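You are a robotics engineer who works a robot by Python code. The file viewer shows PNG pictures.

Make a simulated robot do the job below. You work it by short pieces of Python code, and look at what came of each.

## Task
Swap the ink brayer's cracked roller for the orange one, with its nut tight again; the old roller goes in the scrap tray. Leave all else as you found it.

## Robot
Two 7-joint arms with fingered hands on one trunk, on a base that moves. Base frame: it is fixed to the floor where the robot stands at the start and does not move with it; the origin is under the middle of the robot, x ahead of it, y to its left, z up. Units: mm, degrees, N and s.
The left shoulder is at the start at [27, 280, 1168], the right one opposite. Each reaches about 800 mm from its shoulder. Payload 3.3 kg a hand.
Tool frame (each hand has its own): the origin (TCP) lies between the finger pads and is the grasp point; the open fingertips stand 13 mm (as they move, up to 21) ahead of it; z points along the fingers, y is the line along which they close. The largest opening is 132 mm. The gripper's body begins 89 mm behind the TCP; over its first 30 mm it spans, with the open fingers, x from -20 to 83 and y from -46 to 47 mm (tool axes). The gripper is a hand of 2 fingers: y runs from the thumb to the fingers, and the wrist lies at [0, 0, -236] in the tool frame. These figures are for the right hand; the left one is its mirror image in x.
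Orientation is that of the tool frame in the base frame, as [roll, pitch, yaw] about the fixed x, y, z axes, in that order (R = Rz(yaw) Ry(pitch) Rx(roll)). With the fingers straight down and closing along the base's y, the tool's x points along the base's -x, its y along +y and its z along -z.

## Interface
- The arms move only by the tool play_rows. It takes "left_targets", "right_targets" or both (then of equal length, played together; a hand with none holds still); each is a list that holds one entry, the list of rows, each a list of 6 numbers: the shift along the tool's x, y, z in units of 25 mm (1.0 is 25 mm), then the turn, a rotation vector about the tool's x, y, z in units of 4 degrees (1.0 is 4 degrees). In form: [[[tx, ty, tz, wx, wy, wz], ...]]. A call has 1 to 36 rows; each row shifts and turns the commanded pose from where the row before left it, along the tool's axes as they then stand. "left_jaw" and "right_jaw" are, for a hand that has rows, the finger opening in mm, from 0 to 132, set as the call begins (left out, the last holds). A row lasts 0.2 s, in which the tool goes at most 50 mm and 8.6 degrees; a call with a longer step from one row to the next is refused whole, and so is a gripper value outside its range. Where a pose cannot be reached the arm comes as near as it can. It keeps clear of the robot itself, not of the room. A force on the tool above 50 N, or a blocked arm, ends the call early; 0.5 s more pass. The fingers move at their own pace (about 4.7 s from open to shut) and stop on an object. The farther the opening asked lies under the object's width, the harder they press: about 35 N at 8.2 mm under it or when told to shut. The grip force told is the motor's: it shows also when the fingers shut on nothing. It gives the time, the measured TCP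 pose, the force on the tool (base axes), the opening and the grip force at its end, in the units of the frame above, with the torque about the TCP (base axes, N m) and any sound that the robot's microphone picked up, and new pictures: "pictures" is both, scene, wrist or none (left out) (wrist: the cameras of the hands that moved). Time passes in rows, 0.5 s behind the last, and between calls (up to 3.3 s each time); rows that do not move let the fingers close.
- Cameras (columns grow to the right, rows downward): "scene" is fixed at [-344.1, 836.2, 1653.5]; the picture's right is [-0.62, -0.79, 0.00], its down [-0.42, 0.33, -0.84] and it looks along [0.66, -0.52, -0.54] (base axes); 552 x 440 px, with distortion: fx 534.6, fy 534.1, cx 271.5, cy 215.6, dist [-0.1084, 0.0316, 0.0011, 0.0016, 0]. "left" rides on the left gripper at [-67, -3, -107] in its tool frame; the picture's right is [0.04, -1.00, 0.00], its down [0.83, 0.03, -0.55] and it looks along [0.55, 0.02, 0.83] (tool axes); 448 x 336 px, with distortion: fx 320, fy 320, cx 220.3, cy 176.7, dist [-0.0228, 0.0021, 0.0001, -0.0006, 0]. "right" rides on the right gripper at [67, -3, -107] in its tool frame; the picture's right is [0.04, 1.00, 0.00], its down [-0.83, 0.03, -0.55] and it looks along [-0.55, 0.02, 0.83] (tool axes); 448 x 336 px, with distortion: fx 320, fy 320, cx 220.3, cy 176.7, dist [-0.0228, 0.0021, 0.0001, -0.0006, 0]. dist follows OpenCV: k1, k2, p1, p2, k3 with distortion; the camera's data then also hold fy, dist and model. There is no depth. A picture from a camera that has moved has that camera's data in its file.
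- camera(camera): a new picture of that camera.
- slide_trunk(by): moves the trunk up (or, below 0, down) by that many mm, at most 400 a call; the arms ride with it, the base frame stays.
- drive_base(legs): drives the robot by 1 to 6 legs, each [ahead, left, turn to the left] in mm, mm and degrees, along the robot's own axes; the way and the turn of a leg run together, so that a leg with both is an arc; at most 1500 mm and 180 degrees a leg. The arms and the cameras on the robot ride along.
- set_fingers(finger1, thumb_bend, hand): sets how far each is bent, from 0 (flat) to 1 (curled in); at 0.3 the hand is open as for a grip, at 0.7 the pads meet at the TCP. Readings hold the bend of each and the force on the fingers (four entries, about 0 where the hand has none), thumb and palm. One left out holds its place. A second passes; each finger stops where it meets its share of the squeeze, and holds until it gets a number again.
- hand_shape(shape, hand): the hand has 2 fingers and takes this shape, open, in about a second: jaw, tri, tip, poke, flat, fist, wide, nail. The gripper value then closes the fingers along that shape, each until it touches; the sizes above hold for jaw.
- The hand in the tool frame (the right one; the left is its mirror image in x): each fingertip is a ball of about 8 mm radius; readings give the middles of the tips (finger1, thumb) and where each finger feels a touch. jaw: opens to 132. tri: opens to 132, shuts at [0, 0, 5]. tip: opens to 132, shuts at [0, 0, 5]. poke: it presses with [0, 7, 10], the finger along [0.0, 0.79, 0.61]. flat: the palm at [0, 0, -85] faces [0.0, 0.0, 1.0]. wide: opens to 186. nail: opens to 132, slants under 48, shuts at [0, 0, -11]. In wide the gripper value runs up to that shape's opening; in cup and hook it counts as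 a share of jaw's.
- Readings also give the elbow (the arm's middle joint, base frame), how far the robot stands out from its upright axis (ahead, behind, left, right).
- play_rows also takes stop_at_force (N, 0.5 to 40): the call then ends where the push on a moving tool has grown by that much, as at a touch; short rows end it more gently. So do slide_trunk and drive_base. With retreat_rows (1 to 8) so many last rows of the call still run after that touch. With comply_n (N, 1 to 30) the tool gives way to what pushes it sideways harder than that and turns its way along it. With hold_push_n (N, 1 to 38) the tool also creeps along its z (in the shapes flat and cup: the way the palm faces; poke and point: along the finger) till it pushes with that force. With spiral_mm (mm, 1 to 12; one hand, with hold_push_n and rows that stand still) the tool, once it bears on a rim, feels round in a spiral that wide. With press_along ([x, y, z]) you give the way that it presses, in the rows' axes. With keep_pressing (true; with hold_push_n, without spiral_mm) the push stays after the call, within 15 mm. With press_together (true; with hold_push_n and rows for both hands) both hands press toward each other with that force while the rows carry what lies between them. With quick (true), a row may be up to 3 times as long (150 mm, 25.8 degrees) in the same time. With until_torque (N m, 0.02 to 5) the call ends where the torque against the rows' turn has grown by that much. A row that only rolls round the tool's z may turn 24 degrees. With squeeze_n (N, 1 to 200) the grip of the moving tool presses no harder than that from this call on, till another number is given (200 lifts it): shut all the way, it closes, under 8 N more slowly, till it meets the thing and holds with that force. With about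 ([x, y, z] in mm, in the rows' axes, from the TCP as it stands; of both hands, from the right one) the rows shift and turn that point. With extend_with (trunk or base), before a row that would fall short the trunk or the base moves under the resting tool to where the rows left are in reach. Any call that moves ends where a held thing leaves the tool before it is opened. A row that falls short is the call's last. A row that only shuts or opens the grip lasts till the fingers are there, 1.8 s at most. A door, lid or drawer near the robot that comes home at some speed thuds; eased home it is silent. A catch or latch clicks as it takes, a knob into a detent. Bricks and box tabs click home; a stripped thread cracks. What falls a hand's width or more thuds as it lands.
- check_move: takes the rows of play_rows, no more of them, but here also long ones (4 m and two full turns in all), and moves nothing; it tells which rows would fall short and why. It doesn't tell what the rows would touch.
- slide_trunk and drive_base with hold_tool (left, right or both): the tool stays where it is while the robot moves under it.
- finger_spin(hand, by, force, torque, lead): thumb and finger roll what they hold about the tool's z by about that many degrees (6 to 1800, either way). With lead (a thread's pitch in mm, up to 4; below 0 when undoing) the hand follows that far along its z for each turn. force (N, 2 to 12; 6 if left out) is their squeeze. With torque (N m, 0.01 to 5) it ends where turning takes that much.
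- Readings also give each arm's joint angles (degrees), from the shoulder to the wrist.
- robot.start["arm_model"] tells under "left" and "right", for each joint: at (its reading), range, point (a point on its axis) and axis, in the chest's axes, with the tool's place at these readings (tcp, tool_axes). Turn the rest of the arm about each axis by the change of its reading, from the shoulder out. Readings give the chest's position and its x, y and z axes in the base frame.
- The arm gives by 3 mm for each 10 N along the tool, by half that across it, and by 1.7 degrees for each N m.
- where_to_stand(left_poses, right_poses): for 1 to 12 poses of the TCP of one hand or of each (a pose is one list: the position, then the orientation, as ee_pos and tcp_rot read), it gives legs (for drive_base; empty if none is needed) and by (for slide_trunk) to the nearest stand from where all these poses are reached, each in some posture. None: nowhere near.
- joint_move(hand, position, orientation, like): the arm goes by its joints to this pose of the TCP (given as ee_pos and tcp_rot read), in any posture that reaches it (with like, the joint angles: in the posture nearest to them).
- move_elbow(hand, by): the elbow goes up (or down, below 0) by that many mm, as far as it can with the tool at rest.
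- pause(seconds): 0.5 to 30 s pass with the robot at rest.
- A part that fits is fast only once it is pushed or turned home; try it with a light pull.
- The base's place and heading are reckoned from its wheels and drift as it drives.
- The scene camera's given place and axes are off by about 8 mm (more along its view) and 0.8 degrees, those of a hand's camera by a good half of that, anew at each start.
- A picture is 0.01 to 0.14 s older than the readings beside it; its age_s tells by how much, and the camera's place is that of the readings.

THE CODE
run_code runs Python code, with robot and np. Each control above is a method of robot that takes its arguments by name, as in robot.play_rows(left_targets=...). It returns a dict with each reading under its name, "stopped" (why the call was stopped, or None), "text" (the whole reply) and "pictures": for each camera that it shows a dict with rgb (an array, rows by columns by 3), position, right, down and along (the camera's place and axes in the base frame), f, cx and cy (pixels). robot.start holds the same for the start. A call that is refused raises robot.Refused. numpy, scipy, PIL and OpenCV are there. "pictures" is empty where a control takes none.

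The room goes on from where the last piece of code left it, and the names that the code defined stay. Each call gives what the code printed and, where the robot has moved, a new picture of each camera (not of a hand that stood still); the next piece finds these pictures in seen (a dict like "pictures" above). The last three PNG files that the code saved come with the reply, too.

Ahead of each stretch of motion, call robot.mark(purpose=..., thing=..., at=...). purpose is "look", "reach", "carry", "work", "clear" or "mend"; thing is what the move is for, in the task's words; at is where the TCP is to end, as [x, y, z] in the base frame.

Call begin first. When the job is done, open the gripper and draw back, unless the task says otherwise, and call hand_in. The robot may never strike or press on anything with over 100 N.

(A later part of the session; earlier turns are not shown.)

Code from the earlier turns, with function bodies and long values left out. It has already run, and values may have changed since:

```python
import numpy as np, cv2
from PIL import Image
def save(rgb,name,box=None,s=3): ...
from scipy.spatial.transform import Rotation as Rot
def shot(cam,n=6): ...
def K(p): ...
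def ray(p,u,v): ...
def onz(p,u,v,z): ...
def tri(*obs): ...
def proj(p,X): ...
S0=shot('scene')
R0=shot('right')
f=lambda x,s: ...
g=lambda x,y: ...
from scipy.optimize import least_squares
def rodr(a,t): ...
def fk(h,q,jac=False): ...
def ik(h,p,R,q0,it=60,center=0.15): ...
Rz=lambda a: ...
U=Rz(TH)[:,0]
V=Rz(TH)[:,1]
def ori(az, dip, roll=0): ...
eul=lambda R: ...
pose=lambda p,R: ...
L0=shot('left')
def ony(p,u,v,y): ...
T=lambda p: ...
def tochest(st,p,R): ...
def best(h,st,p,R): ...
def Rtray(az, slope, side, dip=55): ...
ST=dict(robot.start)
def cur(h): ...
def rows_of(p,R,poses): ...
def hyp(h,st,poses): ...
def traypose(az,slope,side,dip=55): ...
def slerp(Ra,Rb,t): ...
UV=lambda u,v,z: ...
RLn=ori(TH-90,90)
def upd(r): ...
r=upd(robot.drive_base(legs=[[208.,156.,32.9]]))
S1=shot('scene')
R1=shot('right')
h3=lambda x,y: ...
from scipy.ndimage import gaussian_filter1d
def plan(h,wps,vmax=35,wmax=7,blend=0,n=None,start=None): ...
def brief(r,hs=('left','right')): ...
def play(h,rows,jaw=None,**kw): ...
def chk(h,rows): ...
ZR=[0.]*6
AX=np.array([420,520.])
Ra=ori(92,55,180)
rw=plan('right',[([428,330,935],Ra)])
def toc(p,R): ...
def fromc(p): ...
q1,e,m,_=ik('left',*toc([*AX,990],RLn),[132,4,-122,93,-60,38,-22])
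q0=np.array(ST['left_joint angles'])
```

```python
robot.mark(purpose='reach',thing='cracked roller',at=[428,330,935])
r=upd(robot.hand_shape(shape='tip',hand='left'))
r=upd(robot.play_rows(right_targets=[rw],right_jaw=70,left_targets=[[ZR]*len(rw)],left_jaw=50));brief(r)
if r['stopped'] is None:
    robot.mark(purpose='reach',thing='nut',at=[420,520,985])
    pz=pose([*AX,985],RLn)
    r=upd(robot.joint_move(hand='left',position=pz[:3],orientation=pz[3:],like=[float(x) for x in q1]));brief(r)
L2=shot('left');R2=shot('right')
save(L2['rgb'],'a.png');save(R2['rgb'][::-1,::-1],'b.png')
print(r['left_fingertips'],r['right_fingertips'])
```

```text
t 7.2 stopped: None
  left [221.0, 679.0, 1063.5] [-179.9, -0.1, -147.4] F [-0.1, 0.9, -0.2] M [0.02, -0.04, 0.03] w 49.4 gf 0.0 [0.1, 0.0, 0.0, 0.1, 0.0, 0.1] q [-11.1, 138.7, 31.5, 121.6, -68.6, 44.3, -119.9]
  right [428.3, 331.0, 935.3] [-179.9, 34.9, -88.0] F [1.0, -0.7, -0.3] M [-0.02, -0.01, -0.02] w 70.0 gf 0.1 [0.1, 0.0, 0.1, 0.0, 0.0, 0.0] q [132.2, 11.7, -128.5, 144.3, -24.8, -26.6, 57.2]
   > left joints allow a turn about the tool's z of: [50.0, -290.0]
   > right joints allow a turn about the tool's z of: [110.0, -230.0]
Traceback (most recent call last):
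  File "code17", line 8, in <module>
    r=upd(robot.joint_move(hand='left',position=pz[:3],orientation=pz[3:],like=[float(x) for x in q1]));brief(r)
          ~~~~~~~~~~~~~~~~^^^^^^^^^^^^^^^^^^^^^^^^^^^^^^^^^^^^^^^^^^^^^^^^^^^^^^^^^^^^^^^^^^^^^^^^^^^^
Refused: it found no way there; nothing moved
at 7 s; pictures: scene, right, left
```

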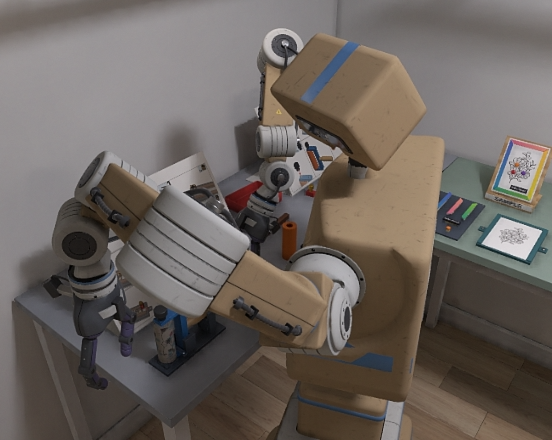

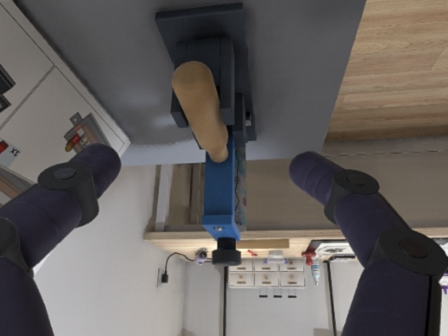

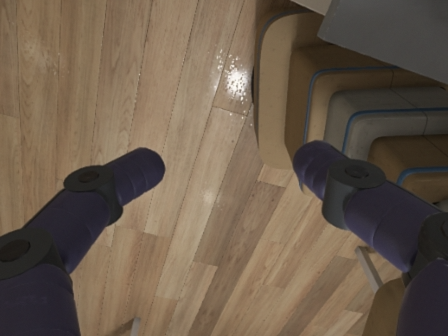

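```python
R2=shot('right')
save(R2['rgb'],'a.png',(185,195,265,275),12)
save(R2['rgb'][::-1,::-1],'b.png')
print(R2['position'],T(onz(R2,400,142,0)))
print(ST['left_fingertips'],ST['right_fingertips'])
print(robot.check_move(left_targets=[rows_of(*cur('left'),[([*AX,985],RLn)])])['text'])
```

```text
[435.4 214.6 983.8] [-353. 2082.]
[[-0.1, 33.6, 5.2], [-0.6, -32.4, 4.6]] [[0.0, 42.1, 5.4], [0.0, -44.0, 4.0]]
left hand would fall short: row 1 (row 1: joint 2, 5 at its end (1 is at the shoulder); short by 127.0 mm and 33.0 degrees; another posture of the arm reaches the last pose; with extend_with the robot looks for a place from which the rows are in reach)
left fingertips at the last pose, as now bent (base frame): [[388.0, 513.0, 979.0], [452.0, 527.0, 979.0]]
at 7 s; pictures: scene, a.png, b.png
```

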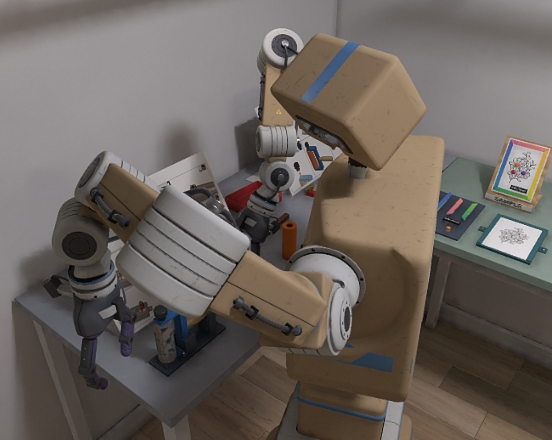

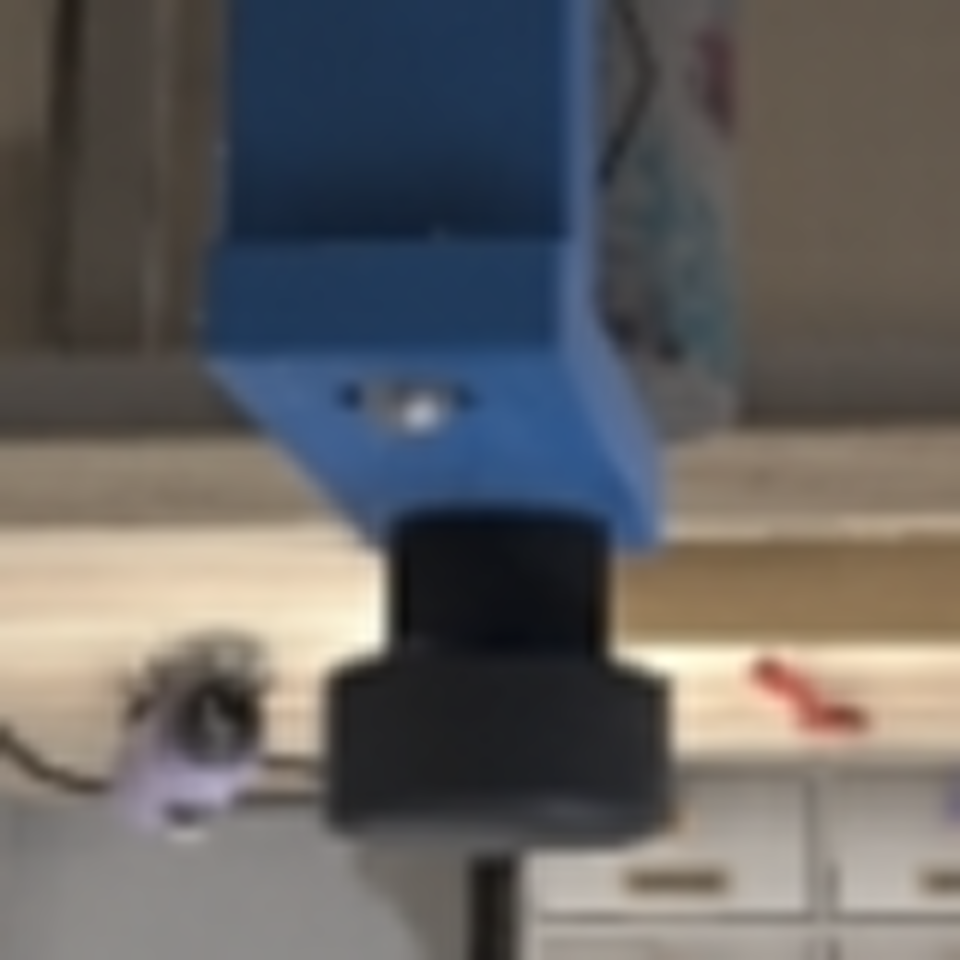

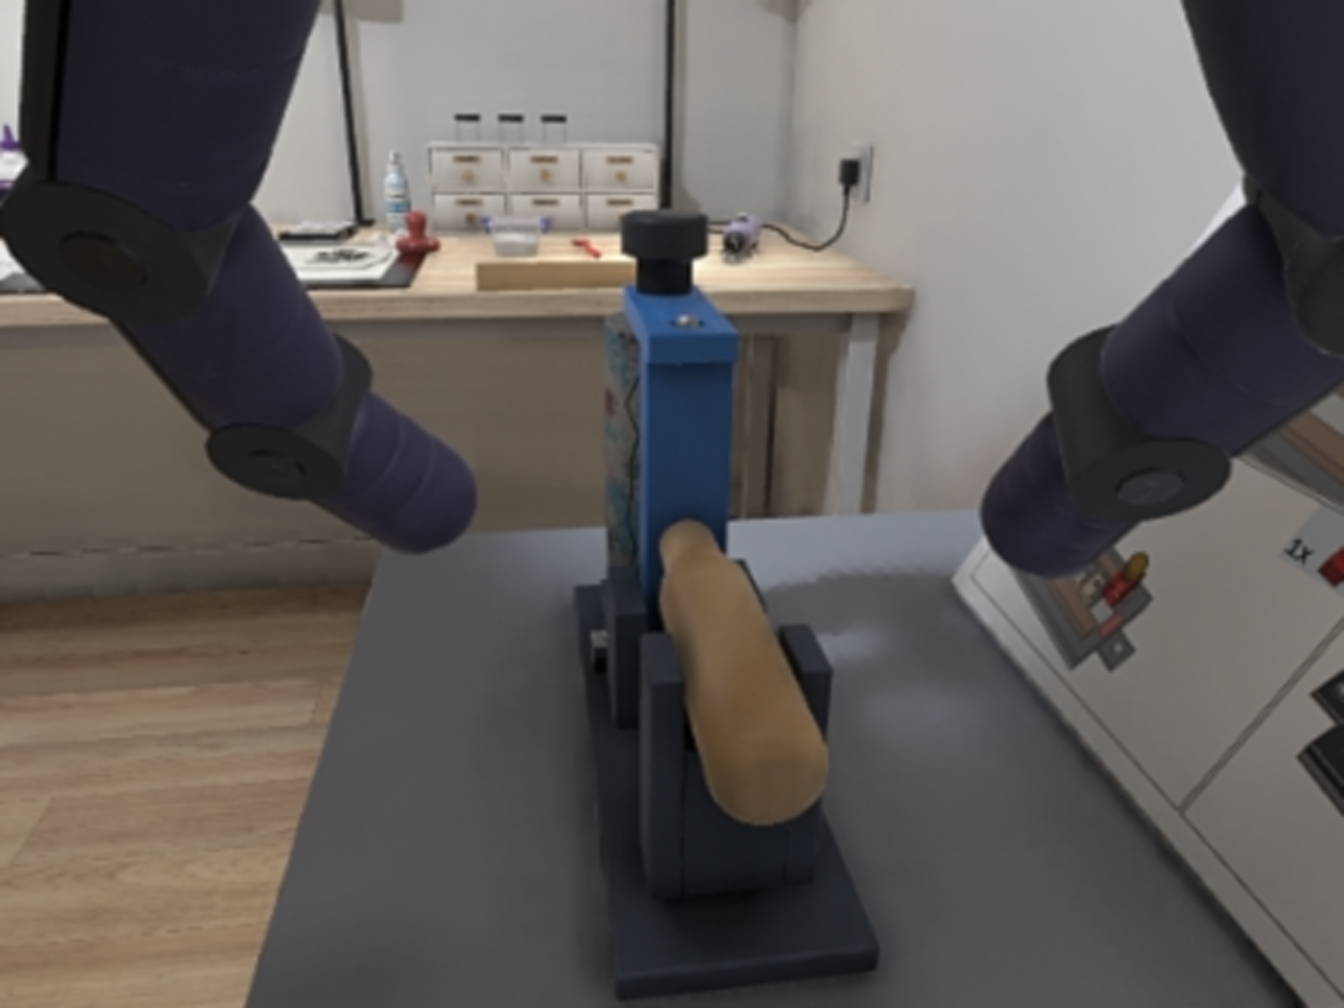

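```python
a2=lambda x,y:(185+f(x,12),195+f(y,12)); a1=lambda x,y:(205+f(x,10),65+f(y,10))
print('nut top',tri((R2,*a2(500,818)),(R1,*a1(686,692))))
print('pin',tri((R2,*a2(408,398)),(R1,*a1(310,475))))
print('cornerA',tri((R2,*a2(203,355)),(R1,*a1(175,522))),'cornerB',tri((R2,*a2(562,345)),(R1,*a1(255,345))))
for tg in [UV(520,450,1000),UV(500,500,1010),UV(470,550,1020)]:
    q1,e,m,_=ik('left',*toc(tg,RLn),[132,4,-122,93,-60,38,-22]);print(tg.round(),q1.round(),e)
    robot.mark(purpose='reach',thing='nut',at=[float(x) for x in tg.round()])
    pz=pose(tg,RLn)
    try:
        r=upd(robot.joint_move(hand='left',position=pz[:3],orientation=pz[3:],like=[float(x) for x in q1]));brief(r);break
    except robot.Refused as e: print(e)
```

```text
nut top (array([411. , 507. , 950.2]), [0.5, 0.5])
pin (array([421.1, 462.4, 928.7]), [0.5, 0.5])
cornerA (array([434.8, 452.8, 928.7]), [0.4, 0.4]) cornerB (array([412.4, 448.1, 928.2]), [0.6, 0.6])
[ 405.  555. 1000.] [ 135.   13. -123.  100.  -61.   37.  -25.] 2.6812987050722663e-13
it found no way there; nothing moved
[ 375.  600. 1010.] [ 137.   21. -125.  104.  -64.   37.  -32.] 2.21980646867526e-13
it found no way there; nothing moved
[ 334.  642. 1020.] [ 141.   30. -128.  108.  -68.   37.  -39.] 1.7053025658242404e-13
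it found no way there; nothing moved
at 7 s; pictures: scene
```

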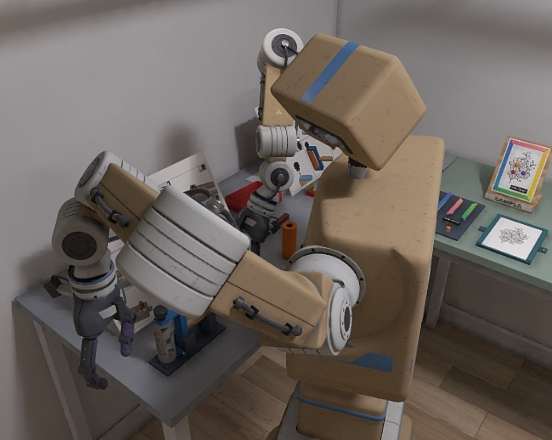

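```python
L1=shot('left');S2=shot('scene')
def overlay(p,pts,name,box=None,s=3,rad=None):
    rgb=p['rgb'];box=box or (0,0,rgb.shape[1],rgb.shape[0])
    im=cv2.resize(np.ascontiguousarray(rgb[box[1]:box[3],box[0]:box[2]]),None,fx=s,fy=s,interpolation=cv2.INTER_CUBIC)
    im=(255*(im/255.)**0.7).astype(np.uint8)
    if len(pts):
      for X,(u,v) in zip(pts,proj(p,pts)):
        c=(int(round((u-box[0]+.5)*s-.5)),int(round((v-box[1]+.5)*s-.5)))
        if abs(c[0])>1e4 or abs(c[1])>1e4: continue
        cv2.circle(im,c,1,(0,255,0),-1)
        if rad: cv2.circle(im,c,int(rad*p['f']*s/((np.array(X)-p['position'])@p['along'])),(0,255,0),1)
    Image.fromarray(im).save(name)
def tips(h,s=None):
    s=s or ST;p=np.array(s[h+'_ee_pos']);R=Rot.from_euler('xyz',s[h+'_tcp_rot'],degrees=True).as_matrix()
    return [p+R@np.array(t) for t in s[h+'_fingertips']]
overlay(R2,tips('right'),'a.png',(40,110,400,230),4,8)
overlay(L1,tips('left'),'b.png',(40,110,400,230),4,8)
overlay(S0,tips('left',robot.start)+tips('right',robot.start),'c.png',(190,120,430,300),6,8)
print(R2['along'],R1['along'],R1['position'])
```

```text
[-0.0527  0.9287 -0.3671] [ 0.4537  0.3137 -0.8341] [ 313.5  367.2 1280. ]
at 7 s; pictures: a.png, b.png, c.png
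```

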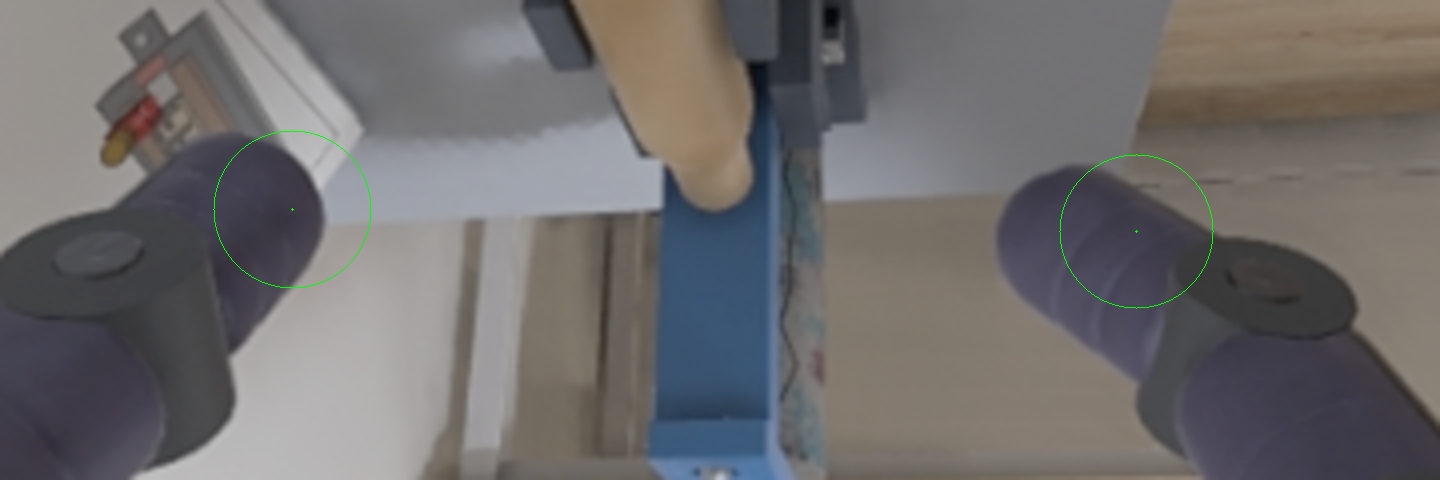

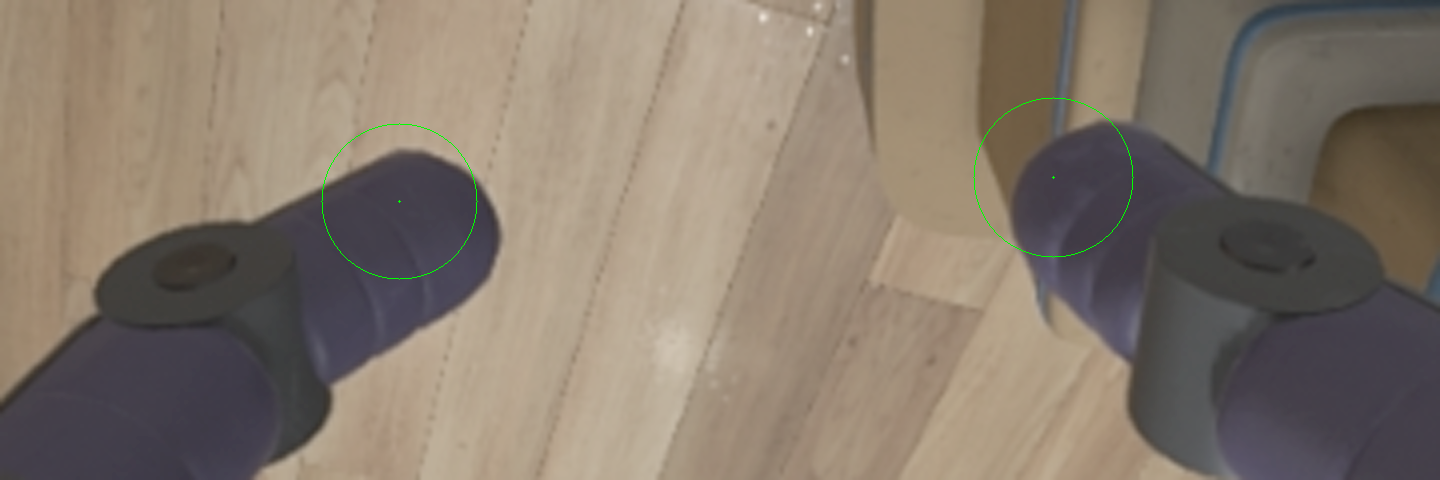

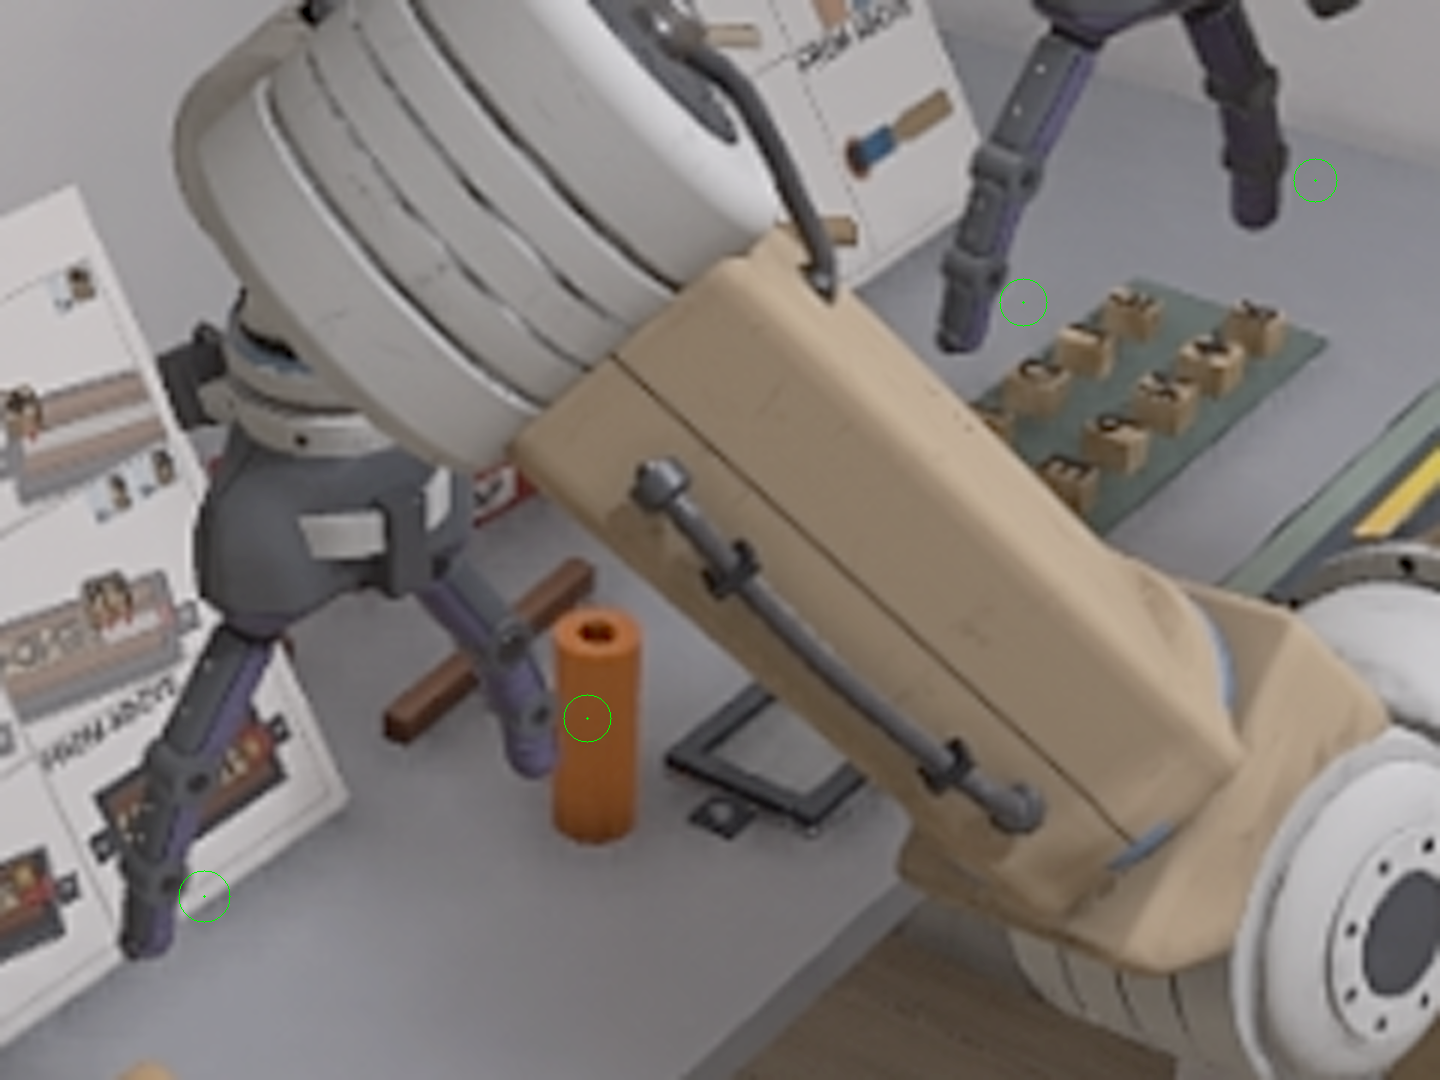

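```python
PIC={'S':('scene',S0,True),'R0':('right',R0,True),'L0':('left',L0,True),'R1':('right',R1,False),'R2':('right',R2,False),'L1':('left',L1,False)}
OBS=[];FIX=[]   # (pic,name,uv,sigma) ; (pic,X,uv,sigma,predrive point)
def ob(pic,name,uv,s=0.6):OBS.append((pic,name,np.array(uv,float),s))
zz=lambda bx,by,s:(lambda x,y:(bx+f(x,s),by+f(y,s)))
z4=zz(40,110,4);z6=zz(190,120,6);s25=zz(0,0,2.5)
r2=lambda x,y:(447-f(x,3),335-f(y,3))
tR=tips('right');tL=tips('left')
FIX+=[('R2',tR[0],z4(1075,243),0.8,0),('R2',tR[1],z4(243,212),0.8,0),('L1',tL[0],z4(421,229),0.8,0),('L1',tL[1],z4(1094,203),0.8,0)]
t0=tips('left',robot.start)+tips('right',robot.start)
FIX+=[('S',t0[0],z6(147,934),.7,1),('S',t0[1],z6(532,754),.7,1),('S',t0[2],z6(961,330),.7,1),('S',t0[3],z6(1255,206),.7,1)]
ob('S','nut',g(203,192));ob('R1','nut',a1(686,692));ob('R2','nut',a2(500,818))
ob('S','pin',g(381,158));ob('R1','pin',a1(310,475));ob('R2','pin',a2(408,398))
ob('S','cA',g(385,108));ob('R1','cA',a1(175,522));ob('R2','cA',a2(203,355))
ob('S','cB',g(467,160));ob('R1','cB',a1(255,345));ob('R2','cB',a2(562,345))
ob('S','c3',g(860,375));ob('R1','c3',h3(514,106),1);ob('R2','c3',r2(617,980),1);ob('R0','c3',h3(1200,366),1)
ob('S','c2',g(283,850));ob('R1','c2',a1(808,180),1);ob('R2','c2',r2(575,588),1)
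ob('R0','c4',h3(1189,458),1);ob('R2','c4',r2(877,948),1)
ob('S','tc',zz(130,380,8)(325,317));ob('R1','tc',h3(1060,146));ob('R2','tc',r2(387,540),2);ob('L0','tc',h3(101,246))
ob('S','sh1',s25(308,850));ob('R1','sh1',h3(719,484));ob('R2','sh1',z4(362,131))
ob('S','sh2',z6(348,797));ob('R0','sh2',h3(775,636))
ob('S','or',z6(597,630));ob('R0','or',h3(652,636))
ob('S','scr',z6(723,813));ob('R0','scr',h3(579,477))
z8=zz(215,95,8)
for n,a,b in [('t1',(535,765),(395,830)),('t2',(277,920),(610,815)),('t3',(80,825),(620,908)),('t4',(338,686),(430,922))]:
    ob('S',n,z8(*a),1.2);ob('R0',n,h3(*b),1.2)
ob('S','bs',z8(617,808));ob('R0','bs',h3(345,798))
CAL=np.zeros(21);IDX={'scene':0,'right':6,'left':12}
def drift(X,c): return Rz(c[20])@np.array(X)+[c[18],c[19],0]
def corr(cam,p,pre=False,c=None):
    c=CAL if c is None else c;i=IDX[cam]
    M=np.stack([p['right'],p['down'],p['along']],1);pos=np.array(p['position'])+M@c[i:i+3];M=M@Rot.from_rotvec(np.radians(c[i+3:i+6])).as_matrix()
    if pre or cam=='scene': pos=drift(pos,c);M=Rz(c[20])@M
    q=dict(p);q.update(position=pos,right=M[:,0],down=M[:,1],along=M[:,2]);return q
PT={}
def BA(verbose=True,extra=None):
    global CAL
    names=sorted({o[1] for o in OBS if sum(x[1]==o[1] for x in OBS)>1})
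    X0=[tri(*[(corr(*PIC[o[0]]),*o[2]) for o in OBS if o[1]==n])[0] for n in names]
    sg=np.r_[[8,8,12,.6,.6,.6],[4,4,4,.4,.4,.4]*2,[5,5,.5]]
    def res(x):
        c=x[:21];X=dict(zip(names,x[21:].reshape(-1,3)));cs={k:corr(*v,c=c) for k,v in PIC.items()};r=[]
        for p,n,uv,s in OBS:
            if n in X:r+=list((proj(cs[p],X[n])[0]-uv)/s)
        for p,Y,uv,s,pre in FIX:r+=list((proj(cs[p],drift(Y,c) if pre else Y)[0]-uv)/s)
        return np.r_[r,c/sg,extra(X) if extra else []]
    so=least_squares(res,np.r_[CAL,np.ravel(X0)],loss='soft_l1',f_scale=2.)
    CAL=so.x[:21];PT.update(zip(names,so.x[21:].reshape(-1,3)));sd=np.sqrt(np.diag(np.linalg.inv(so.jac.T@so.jac)))
    print('CAL',CAL.round(2),'rms',np.sqrt(np.mean(so.fun**2)).round(2))
    if verbose:
        for i,n in enumerate(names):print(n,PT[n].round(1),sd[21+3*i:24+3*i].round(1),T(PT[n]))
    k=0
    for o in [o for o in OBS if o[1] in names]+FIX:
        if np.abs(so.fun[k:k+2]).max()>2:print('  res',o[0],o[1],so.fun[k:k+2].round(1))
        k+=2
np.set_printoptions(suppress=True,linewidth=160)
BA()
```

```text
CAL [ 9.43  0.12 -0.7   0.6   0.49  0.47  3.8  -0.03 -2.4   0.29  0.75 -0.02 -3.61 -2.46  3.57  0.19  0.23  0.17  5.2   3.12 -0.08] rms 0.46
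bs [ 767.2 -141.9  807.5] [8.  5.2 7.1] [ 716. -311.]
c2 [368.7 534.1 806.7] [1.1 1.4 1.3] [479. 437.]
c3 [409.6 361.5 806.5] [0.7 1.1 1.4] [480. 260.]
c4 [467.1 377.2 804.5] [1.5 5.4 5.9] [540. 263.]
cA [428.2 459.3 926. ] [0.6 0.9 0.6] [521. 351.]
cB [405.2 454.2 925.6] [0.6 0.9 0.6] [497. 351.]
nut [403.5 513.1 948.8] [0.7 0.9 0.7] [509. 409.]
or [531.5  70.3 900.5] [3.2 1.8 3. ] [534. -51.]
pin [414.1 468.6 926.3] [0.6 0.9 0.7] [509. 363.]
scr [494.4  26.7 804.4] [3.3 2.  3.8] [488. -85.]
sh1 [517.  561.5 805.4] [0.9 1.6 1.3] [630. 431.]
sh2 [605.1 152.3 807.5] [3.2 2.1 3.3] [624.  12.]
t1 [762.8 -98.1 840.5] [10.5  5.8  8.7] [ 721. -267.]
t2 [734.   50.5 844.6] [7.5 3.7 6.3] [ 727. -116.]
t3 [846.7  59.9 837.1] [8.9 4.4 6.6] [ 839. -132.]
t4 [871.4 -84.  836.6] [11.7  6.1  8.5] [ 830. -278.]
tc [275.2 583.7 799.7] [1.2 1.3 1.7] [399. 507.]
at 7 s; pictures: none, as the robot has not moved
```

```python
AX=PT['nut'][:2].copy();OR=PT['or'][:2].copy();TR=np.mean([PT['t%d'%i] for i in (1,2,3,4)],0)[:2];print(AX,OR,TR)
q0=np.array(ST['left_joint angles'])
q1,e,m,_=ik('left',*toc([*AX,1030],RLn),[132,4,-122,93,-60,38,-22]);print(q1.round(),e)
Cc=np.array(ST['chest axes']).T
def jpath(qs,n=8):
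    ps=[]
    for a,b in zip(qs[:-1],qs[1:]):
        for t in np.arange(1,n+1)/n:
            p,R,pts=fk('left',np.array(a)+(np.array(b)-a)*t);u,_,vt=np.linalg.svd(Cc@R);ps.append((fromc(p),u@vt))
    return ps
ps=jpath([q0,q1],12)
for p,R in ps:print(T(p),p[2].round(),R[:,2].round(2))
chk('left',rows_of(*cur('left'),ps))
```

```text
[403.46149272 513.06082594] [531.50308228  70.27269946] [803.73073009 -17.91665467]
[ 140.    9. -120.  101.  -60.   42.  -18.] 1.4210854715202004e-14
[356. 637.] 1070.0 [ 0.18 -0.09 -0.98]
[355. 646.] 1062.0 [ 0.35 -0.2  -0.91]
[368. 636.] 1049.0 [ 0.49 -0.32 -0.81]
[393. 608.] 1039.0 [ 0.57 -0.46 -0.69]
[425. 565.] 1036.0 [ 0.57 -0.59 -0.57]
[453. 510.] 1041.0 [ 0.5  -0.71 -0.5 ]
[472. 452.] 1048.0 [ 0.38 -0.78 -0.49]
[479. 399.] 1051.0 [ 0.24 -0.79 -0.56]
[479. 362.] 1044.0 [ 0.11 -0.72 -0.68]
[480. 349.] 1031.0 [ 0.02 -0.56 -0.83]
[489. 366.] 1021.0 [-0.01 -0.31 -0.95]
[509. 409.] 1030.0 [ 0. -0. -1.]
every row is in reach
left fingertips at the last pose, as now bent (base frame): [[371.0, 505.0, 1024.0], [435.0, 520.0, 1024.0]]
at 7 s; pictures: scene
```

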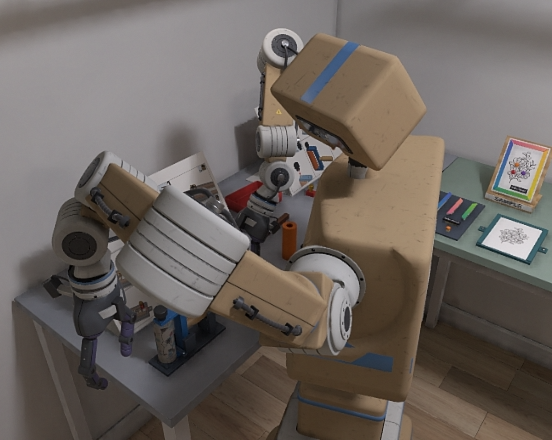

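```python
for k in (3,4,5,6):
  for fr in (1,.7):
    Rm=slerp(slerp(cur('left')[1],RLn,.5),ps[k][1],fr)
    rows=plan('left',[(UV(440,520,1045),Rm),([*AX,1010],RLn)],blend=60,wmax=6)
    print(k,fr,len(rows),robot.check_move(left_targets=[rows])['text'].split('\n')[0][:130])
rows=plan('left',ps[:-1]+[([*AX,1015],RLn)],blend=20,wmax=6);print(len(rows));chk('left',rows)
```

```text
3 1 21 left hand would fall short: row 18, 19, 20, 21 (row 18: joint 2 at its end (1 is at the shoulder); short by 7.0 mm and 3.0 degrees
3 0.7 18 left hand would fall short: row 15, 16, 17, 18 (row 15: joint 2 at its end (1 is at the shoulder); short by 11.0 mm and 3.0 degree
4 1 23 left hand would fall short: row 20, 21, 22, 23 (row 20: joint 2 at its end (1 is at the shoulder); short by 7.0 mm and 3.0 degrees
4 0.7 19 left hand would fall short: row 16, 17, 18, 19 (row 16: joint 2 at its end (1 is at the shoulder); short by 8.0 mm and 3.0 degrees
5 1 24 left hand would fall short: row 21, 22, 23, 24 (row 21: joint 2 at its end (1 is at the shoulder); short by 7.0 mm and 3.0 degrees
5 0.7 20 left hand would fall short: row 17, 18, 19, 20 (row 17: joint 2, 5 at its end (1 is at the shoulder); short by 10.0 mm and 3.0 deg
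6 1 24 left hand would fall short: row 21, 22, 23, 24 (row 21: joint 2 at its end (1 is at the shoulder); short by 9.0 mm and 4.0 degrees
6 0.7 20 left hand would fall short: row 17, 18, 19, 20 (row 17: joint 2 at its end (1 is at the shoulder); short by 12.0 mm and 4.0 degree
32
every row is in reach
left fingertips at the last pose, as now bent (base frame): [[371.0, 506.0, 1010.0], [436.0, 521.0, 1010.0]]
at 7 s; pictures: scene
```

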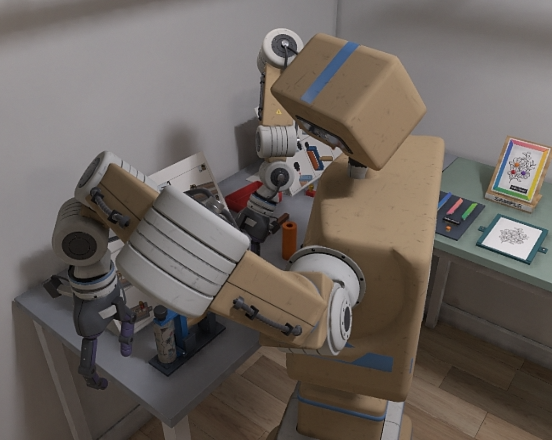

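```python
tg=np.array([*AX,1015]);pz=pose(tg,RLn)
robot.mark(purpose='reach',thing='nut',at=pz[:3])
try:
    r=upd(robot.joint_move(hand='left',position=pz[:3],orientation=pz[3:],like=[float(x) for x in q1]));brief(r)
except robot.Refused as e:
    print(e);r=play('left',rows)
L2=shot('left');R3=shot('right');S3=shot('scene');ST3=dict(ST)
overlay(corr('left',L2),[PT['nut'],PT['pin'],PT['cA'],PT['cB']],'a.png')
overlay(corr('right',R3),tips('left')+[PT['nut']],'b.png',rad=8)
```

```text
it found no way there; nothing moved
t 14.0 stopped: None
  left [403.5, 513.3, 1013.9] [-179.9, 0.1, -77.0] F [-1.0, 0.6, -1.1] M [0.01, -0.01, 0.04] w 49.4 gf 0.1 [0.1, 0.1, 0.1, 0.0, 0.0, 0.0] q [133.3, 10.3, -112.2, 101.5, -68.2, 36.7, -19.3]
   > left joints allow a turn about the tool's z of: [170.0, -190.0]
at 14 s; pictures: scene, left, a.png, b.png
```

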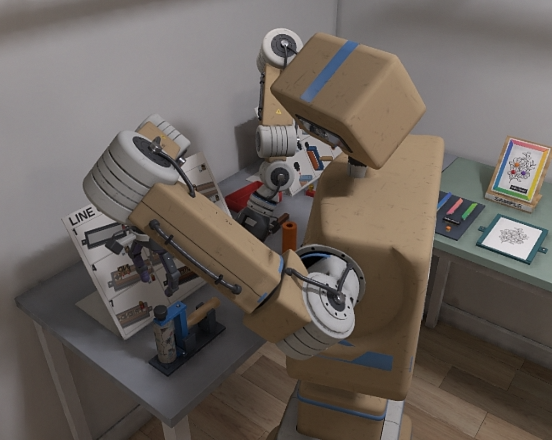

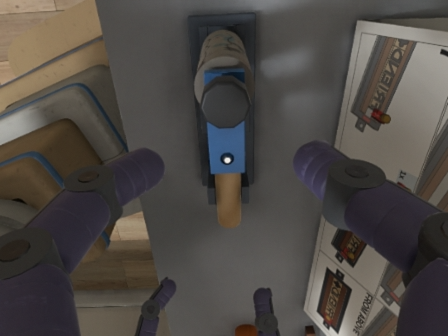

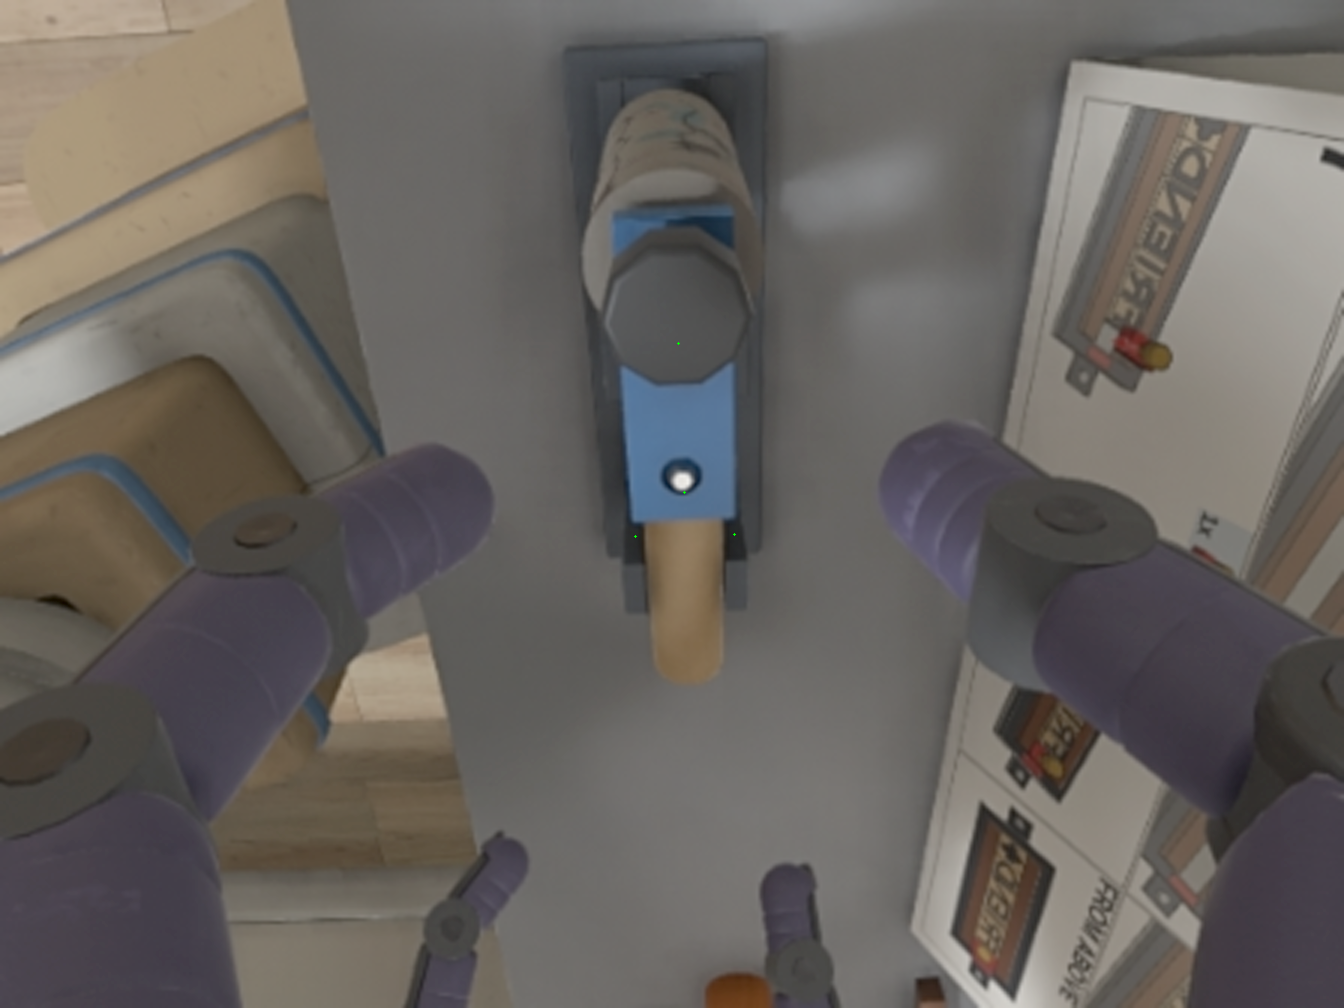

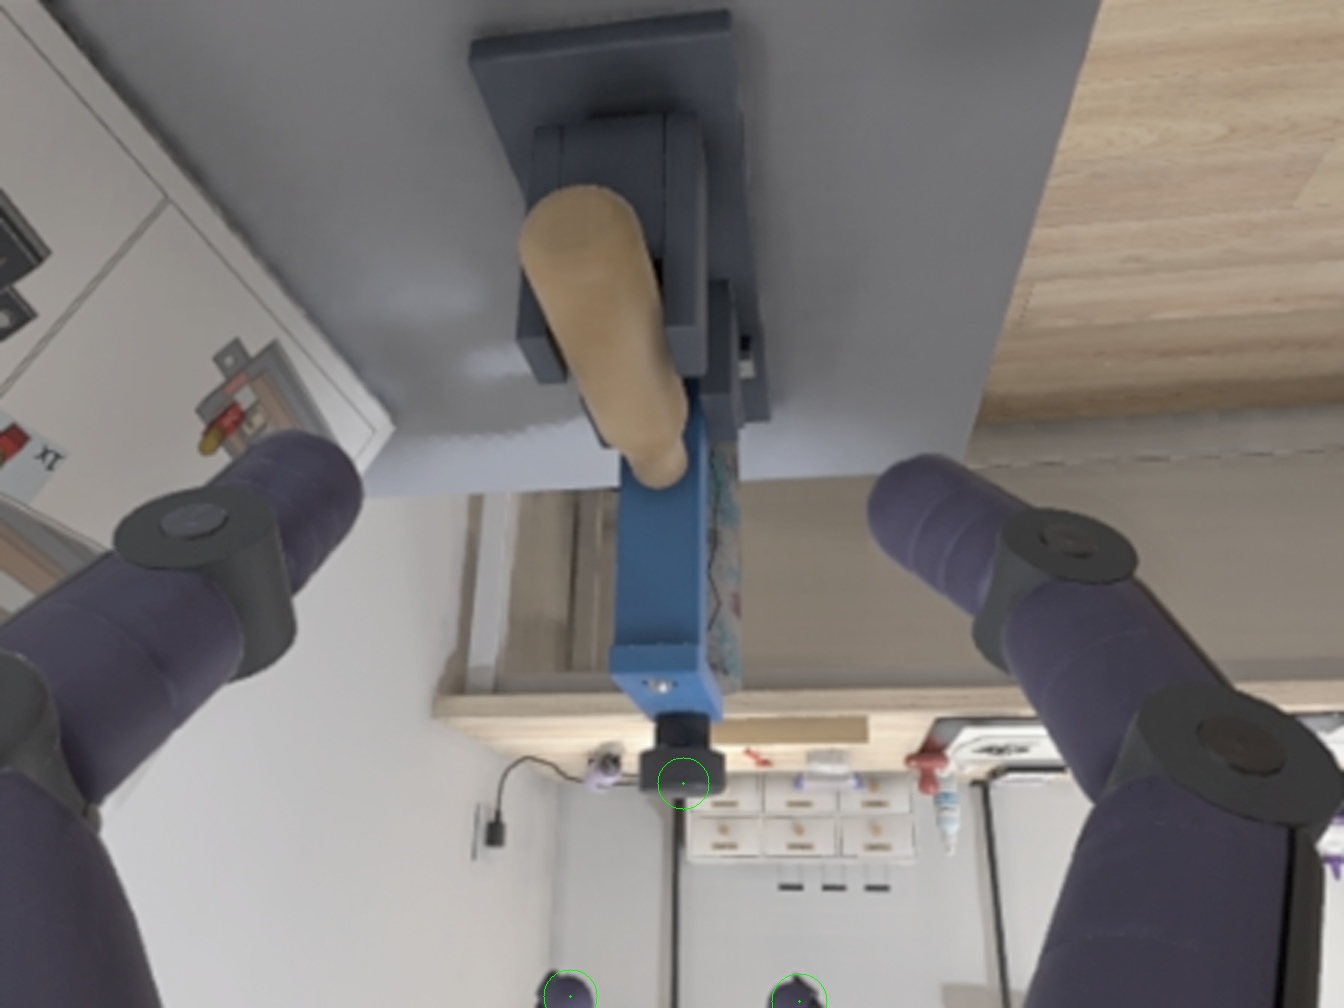

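```python
PIC['L2']=('left',L2,False);PIC['R3']=('right',R3,False)
overlay(L2,[],'a.png',(180,55,275,185),8)
overlay(corr('left',L2),tips('right'),'b.png',(140,265,300,336),8,8)
overlay(corr('scene',S3),tips('left'),'c.png',(120,240,210,330),10,8)
print(R3['position'],R2['position'],ST['right_ee_pos'],ST['right_tcp_rot'])
```

```text
[436.6 214.6 984.7] [435.4 214.6 983.8] [428.7, 330.6, 935.9] [180.0, 35.0, -88.1]
at 14 s; pictures: a.png, b.png, c.png
```

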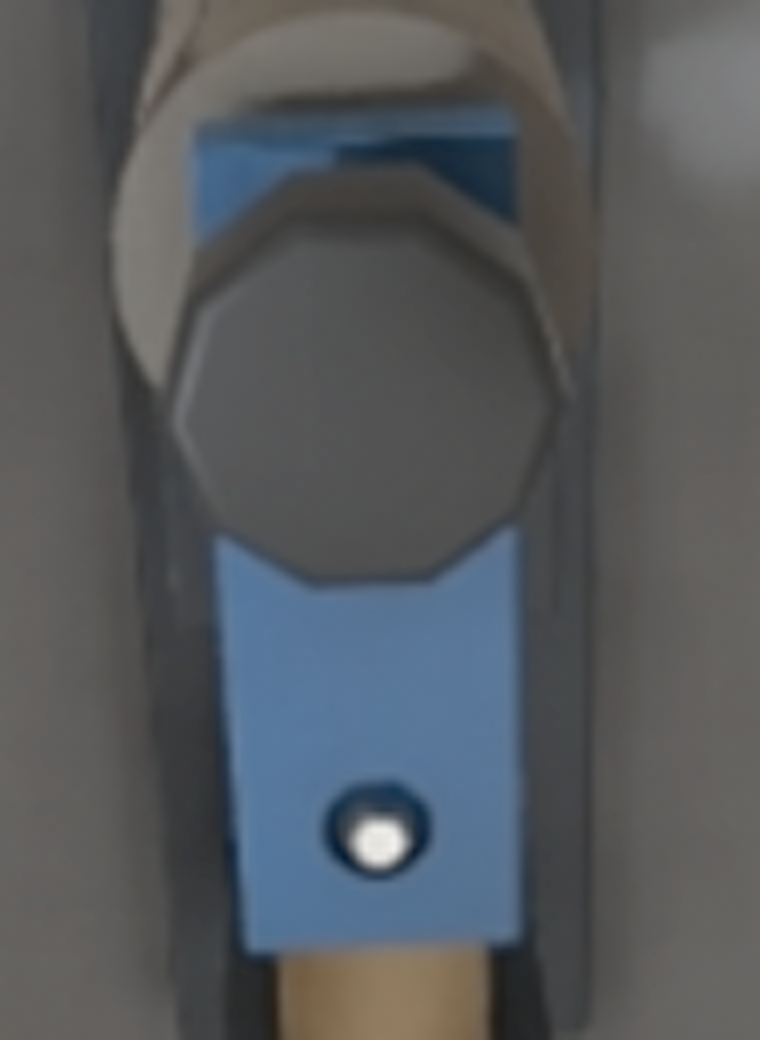

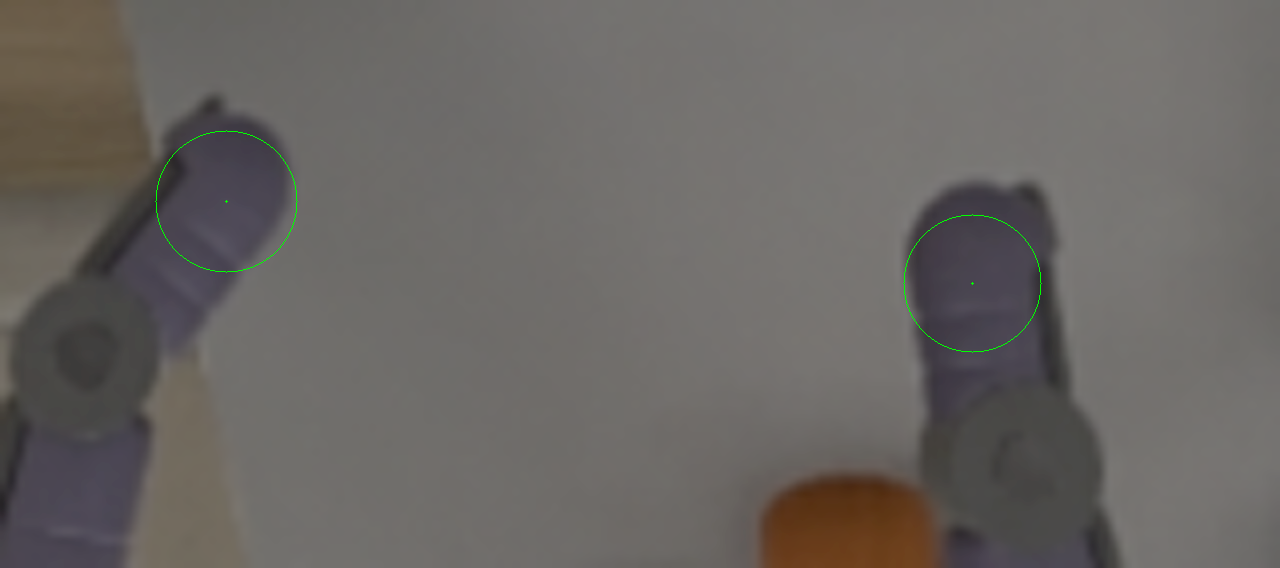

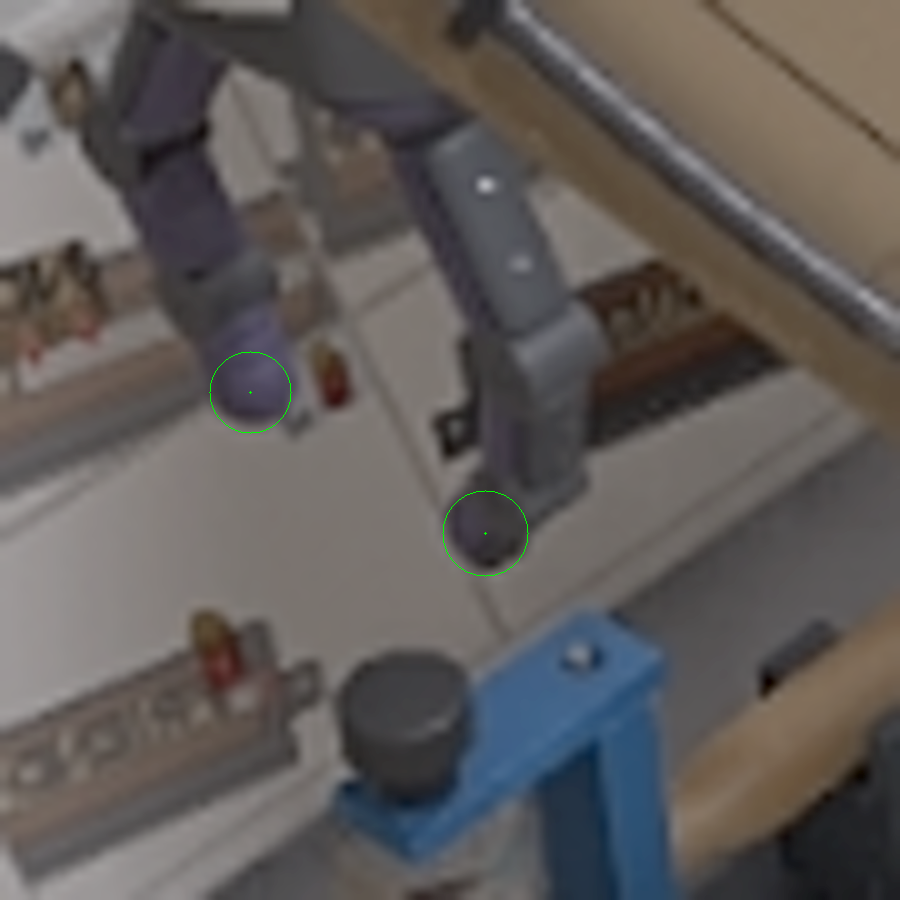

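```python
l8=zz(180,55,8);b8=zz(140,265,8);c10=zz(120,240,10)
ob('L2','nut',l8(366,412),.8);ob('L2','pin',l8(377,830),.8);ob('L2','cA',l8(522,943),.8);ob('L2','cB',l8(245,954),.8)
ob('L2','c2',h3(565,50),1);ob('L2','sh1',h3(1072,61),1);ob('L2','sh2',h3(911,931),1);ob('L2','c3',h3(609,557),1);ob('L2','c4',h3(761,550),1)
tR=tips('right');tL=tips('left')
FIX+=[('L2',tR[0],b8(224,182),1.,0),('L2',tR[1],b8(974,252),1.,0),('S',tL[1],c10(252,383),.7,0),('S',tL[0],c10(487,529),.7,0),('R3',tL[1],h3(566,1001),1.2,0),('R3',tL[0],h3(797,1005),1.2,0)]
ob('R3','nut',h3(682,788));ob('R3','pin',h3(657,685))
BA()
c=corr('left',L2);zt=PT['pin'][2]
print('nut',onz(c,*l8(366,412),PT['nut'][2]),np.linalg.norm(onz(c,*l8(168,415),PT['nut'][2])-onz(c,*l8(563,400),PT['nut'][2])))
for xy in [(195,143),(517,133),(522,943),(245,954),(323,830),(432,828)]:
    x=onz(c,*l8(*xy),zt);print(x.round(1),(x@U).round(1),(x@V).round(1))
print('roller',np.linalg.norm(onz(c,*l8(112,250),zt-9)-onz(c,*l8(600,235),zt-9)))
c=corr('right',R2)
def ond(p,u,v,X,n):
    o,d=ray(p,u,v);return o+d*((np.array(X)-o)@n)/(d@n)
for xy in [(330,820),(330,680),(390,535),(610,535),(668,680)]:print(ond(c,*a2(*xy),PT['nut'],np.array([-.1,1,0])).round(1))
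for xy in [(380,350),(380,243)]:print(ond(c,*a2(*xy),PT['cA'],V).round(1))
```

```text
CAL [12.12 -1.13 -6.97  0.49  0.32  0.25  2.93  0.02 -1.45  0.36  1.14 -0.04 -3.23 -3.42  3.92 -0.38  0.08  0.03  5.63  2.81 -0.2 ] rms 0.73
bs [ 764.2 -138.3  808.5] [6.9 4.3 6.3] [ 714. -307.]
c2 [367.  536.8 805. ] [0.8 0.9 1.2] [478. 441.]
c3 [408.8 362.3 806. ] [0.6 0.8 1. ] [480. 261.]
c4 [466.  376.  806.6] [0.7 1.  1.2] [539. 262.]
cA [427.5 461.1 925. ] [0.4 0.6 0.5] [520. 353.]
cB [404.1 455.6 924.8] [0.4 0.5 0.5] [496. 353.]
nut [402.3 515.7 948.2] [0.4 0.6 0.6] [508. 412.]
or [531.   71.4 900.5] [2.7 1.5 2.8] [533. -50.]
pin [413.2 470.6 926. ] [0.4 0.6 0.6] [509. 366.]
scr [493.5  28.4 805.1] [2.8 1.7 3.6] [487. -83.]
sh1 [515.3 563.4 804.2] [0.7 0.9 1. ] [629. 433.]
sh2 [603.6 153.7 809.4] [1.8 1.7 2.3] [623.  14.]
t1 [760.7 -95.2 840.8] [9.9 5.2 8.4] [ 720. -264.]
t2 [733.3  52.4 844.2] [7.1 3.2 6.1] [ 726. -114.]
t3 [846.3  62.1 836.3] [8.4 3.7 6.3] [ 839. -130.]
t4 [870.  -81.2 836.1] [11.   5.4  8. ] [ 829. -275.]
tc [273.1 585.2 798.7] [0.8 1.  1.5] [398. 509.]
  res R3 nut [-0.  -2.2]
  res R3 pin [ 1.8 -3. ]
nut [402.38185857 516.32574585 948.23937512] 27.18922758573853
[388. 526. 926.] 496.4 425.2
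[411.1 531.1 926. ] 520.1 425.0
[427.6 462.1 926. ] 520.6 354.1
[403.7 456.5 926. ] 496.0 354.0
[408.1 470.3 926. ] 503.5 366.4
[417.3 472.2 926. ] 512.8 366.2
roller 38.40666957709421
[414.9 516.9 948. ]
[415.2 517.  937.3]
[410.8 516.5 925.9]
[393.4 514.8 925.6]
[388.9 514.3 936.9]
[415.9 458.5 925. ]
[416.  458.5 917.8]
at 14 s; pictures: none, as the robot has not moved
```

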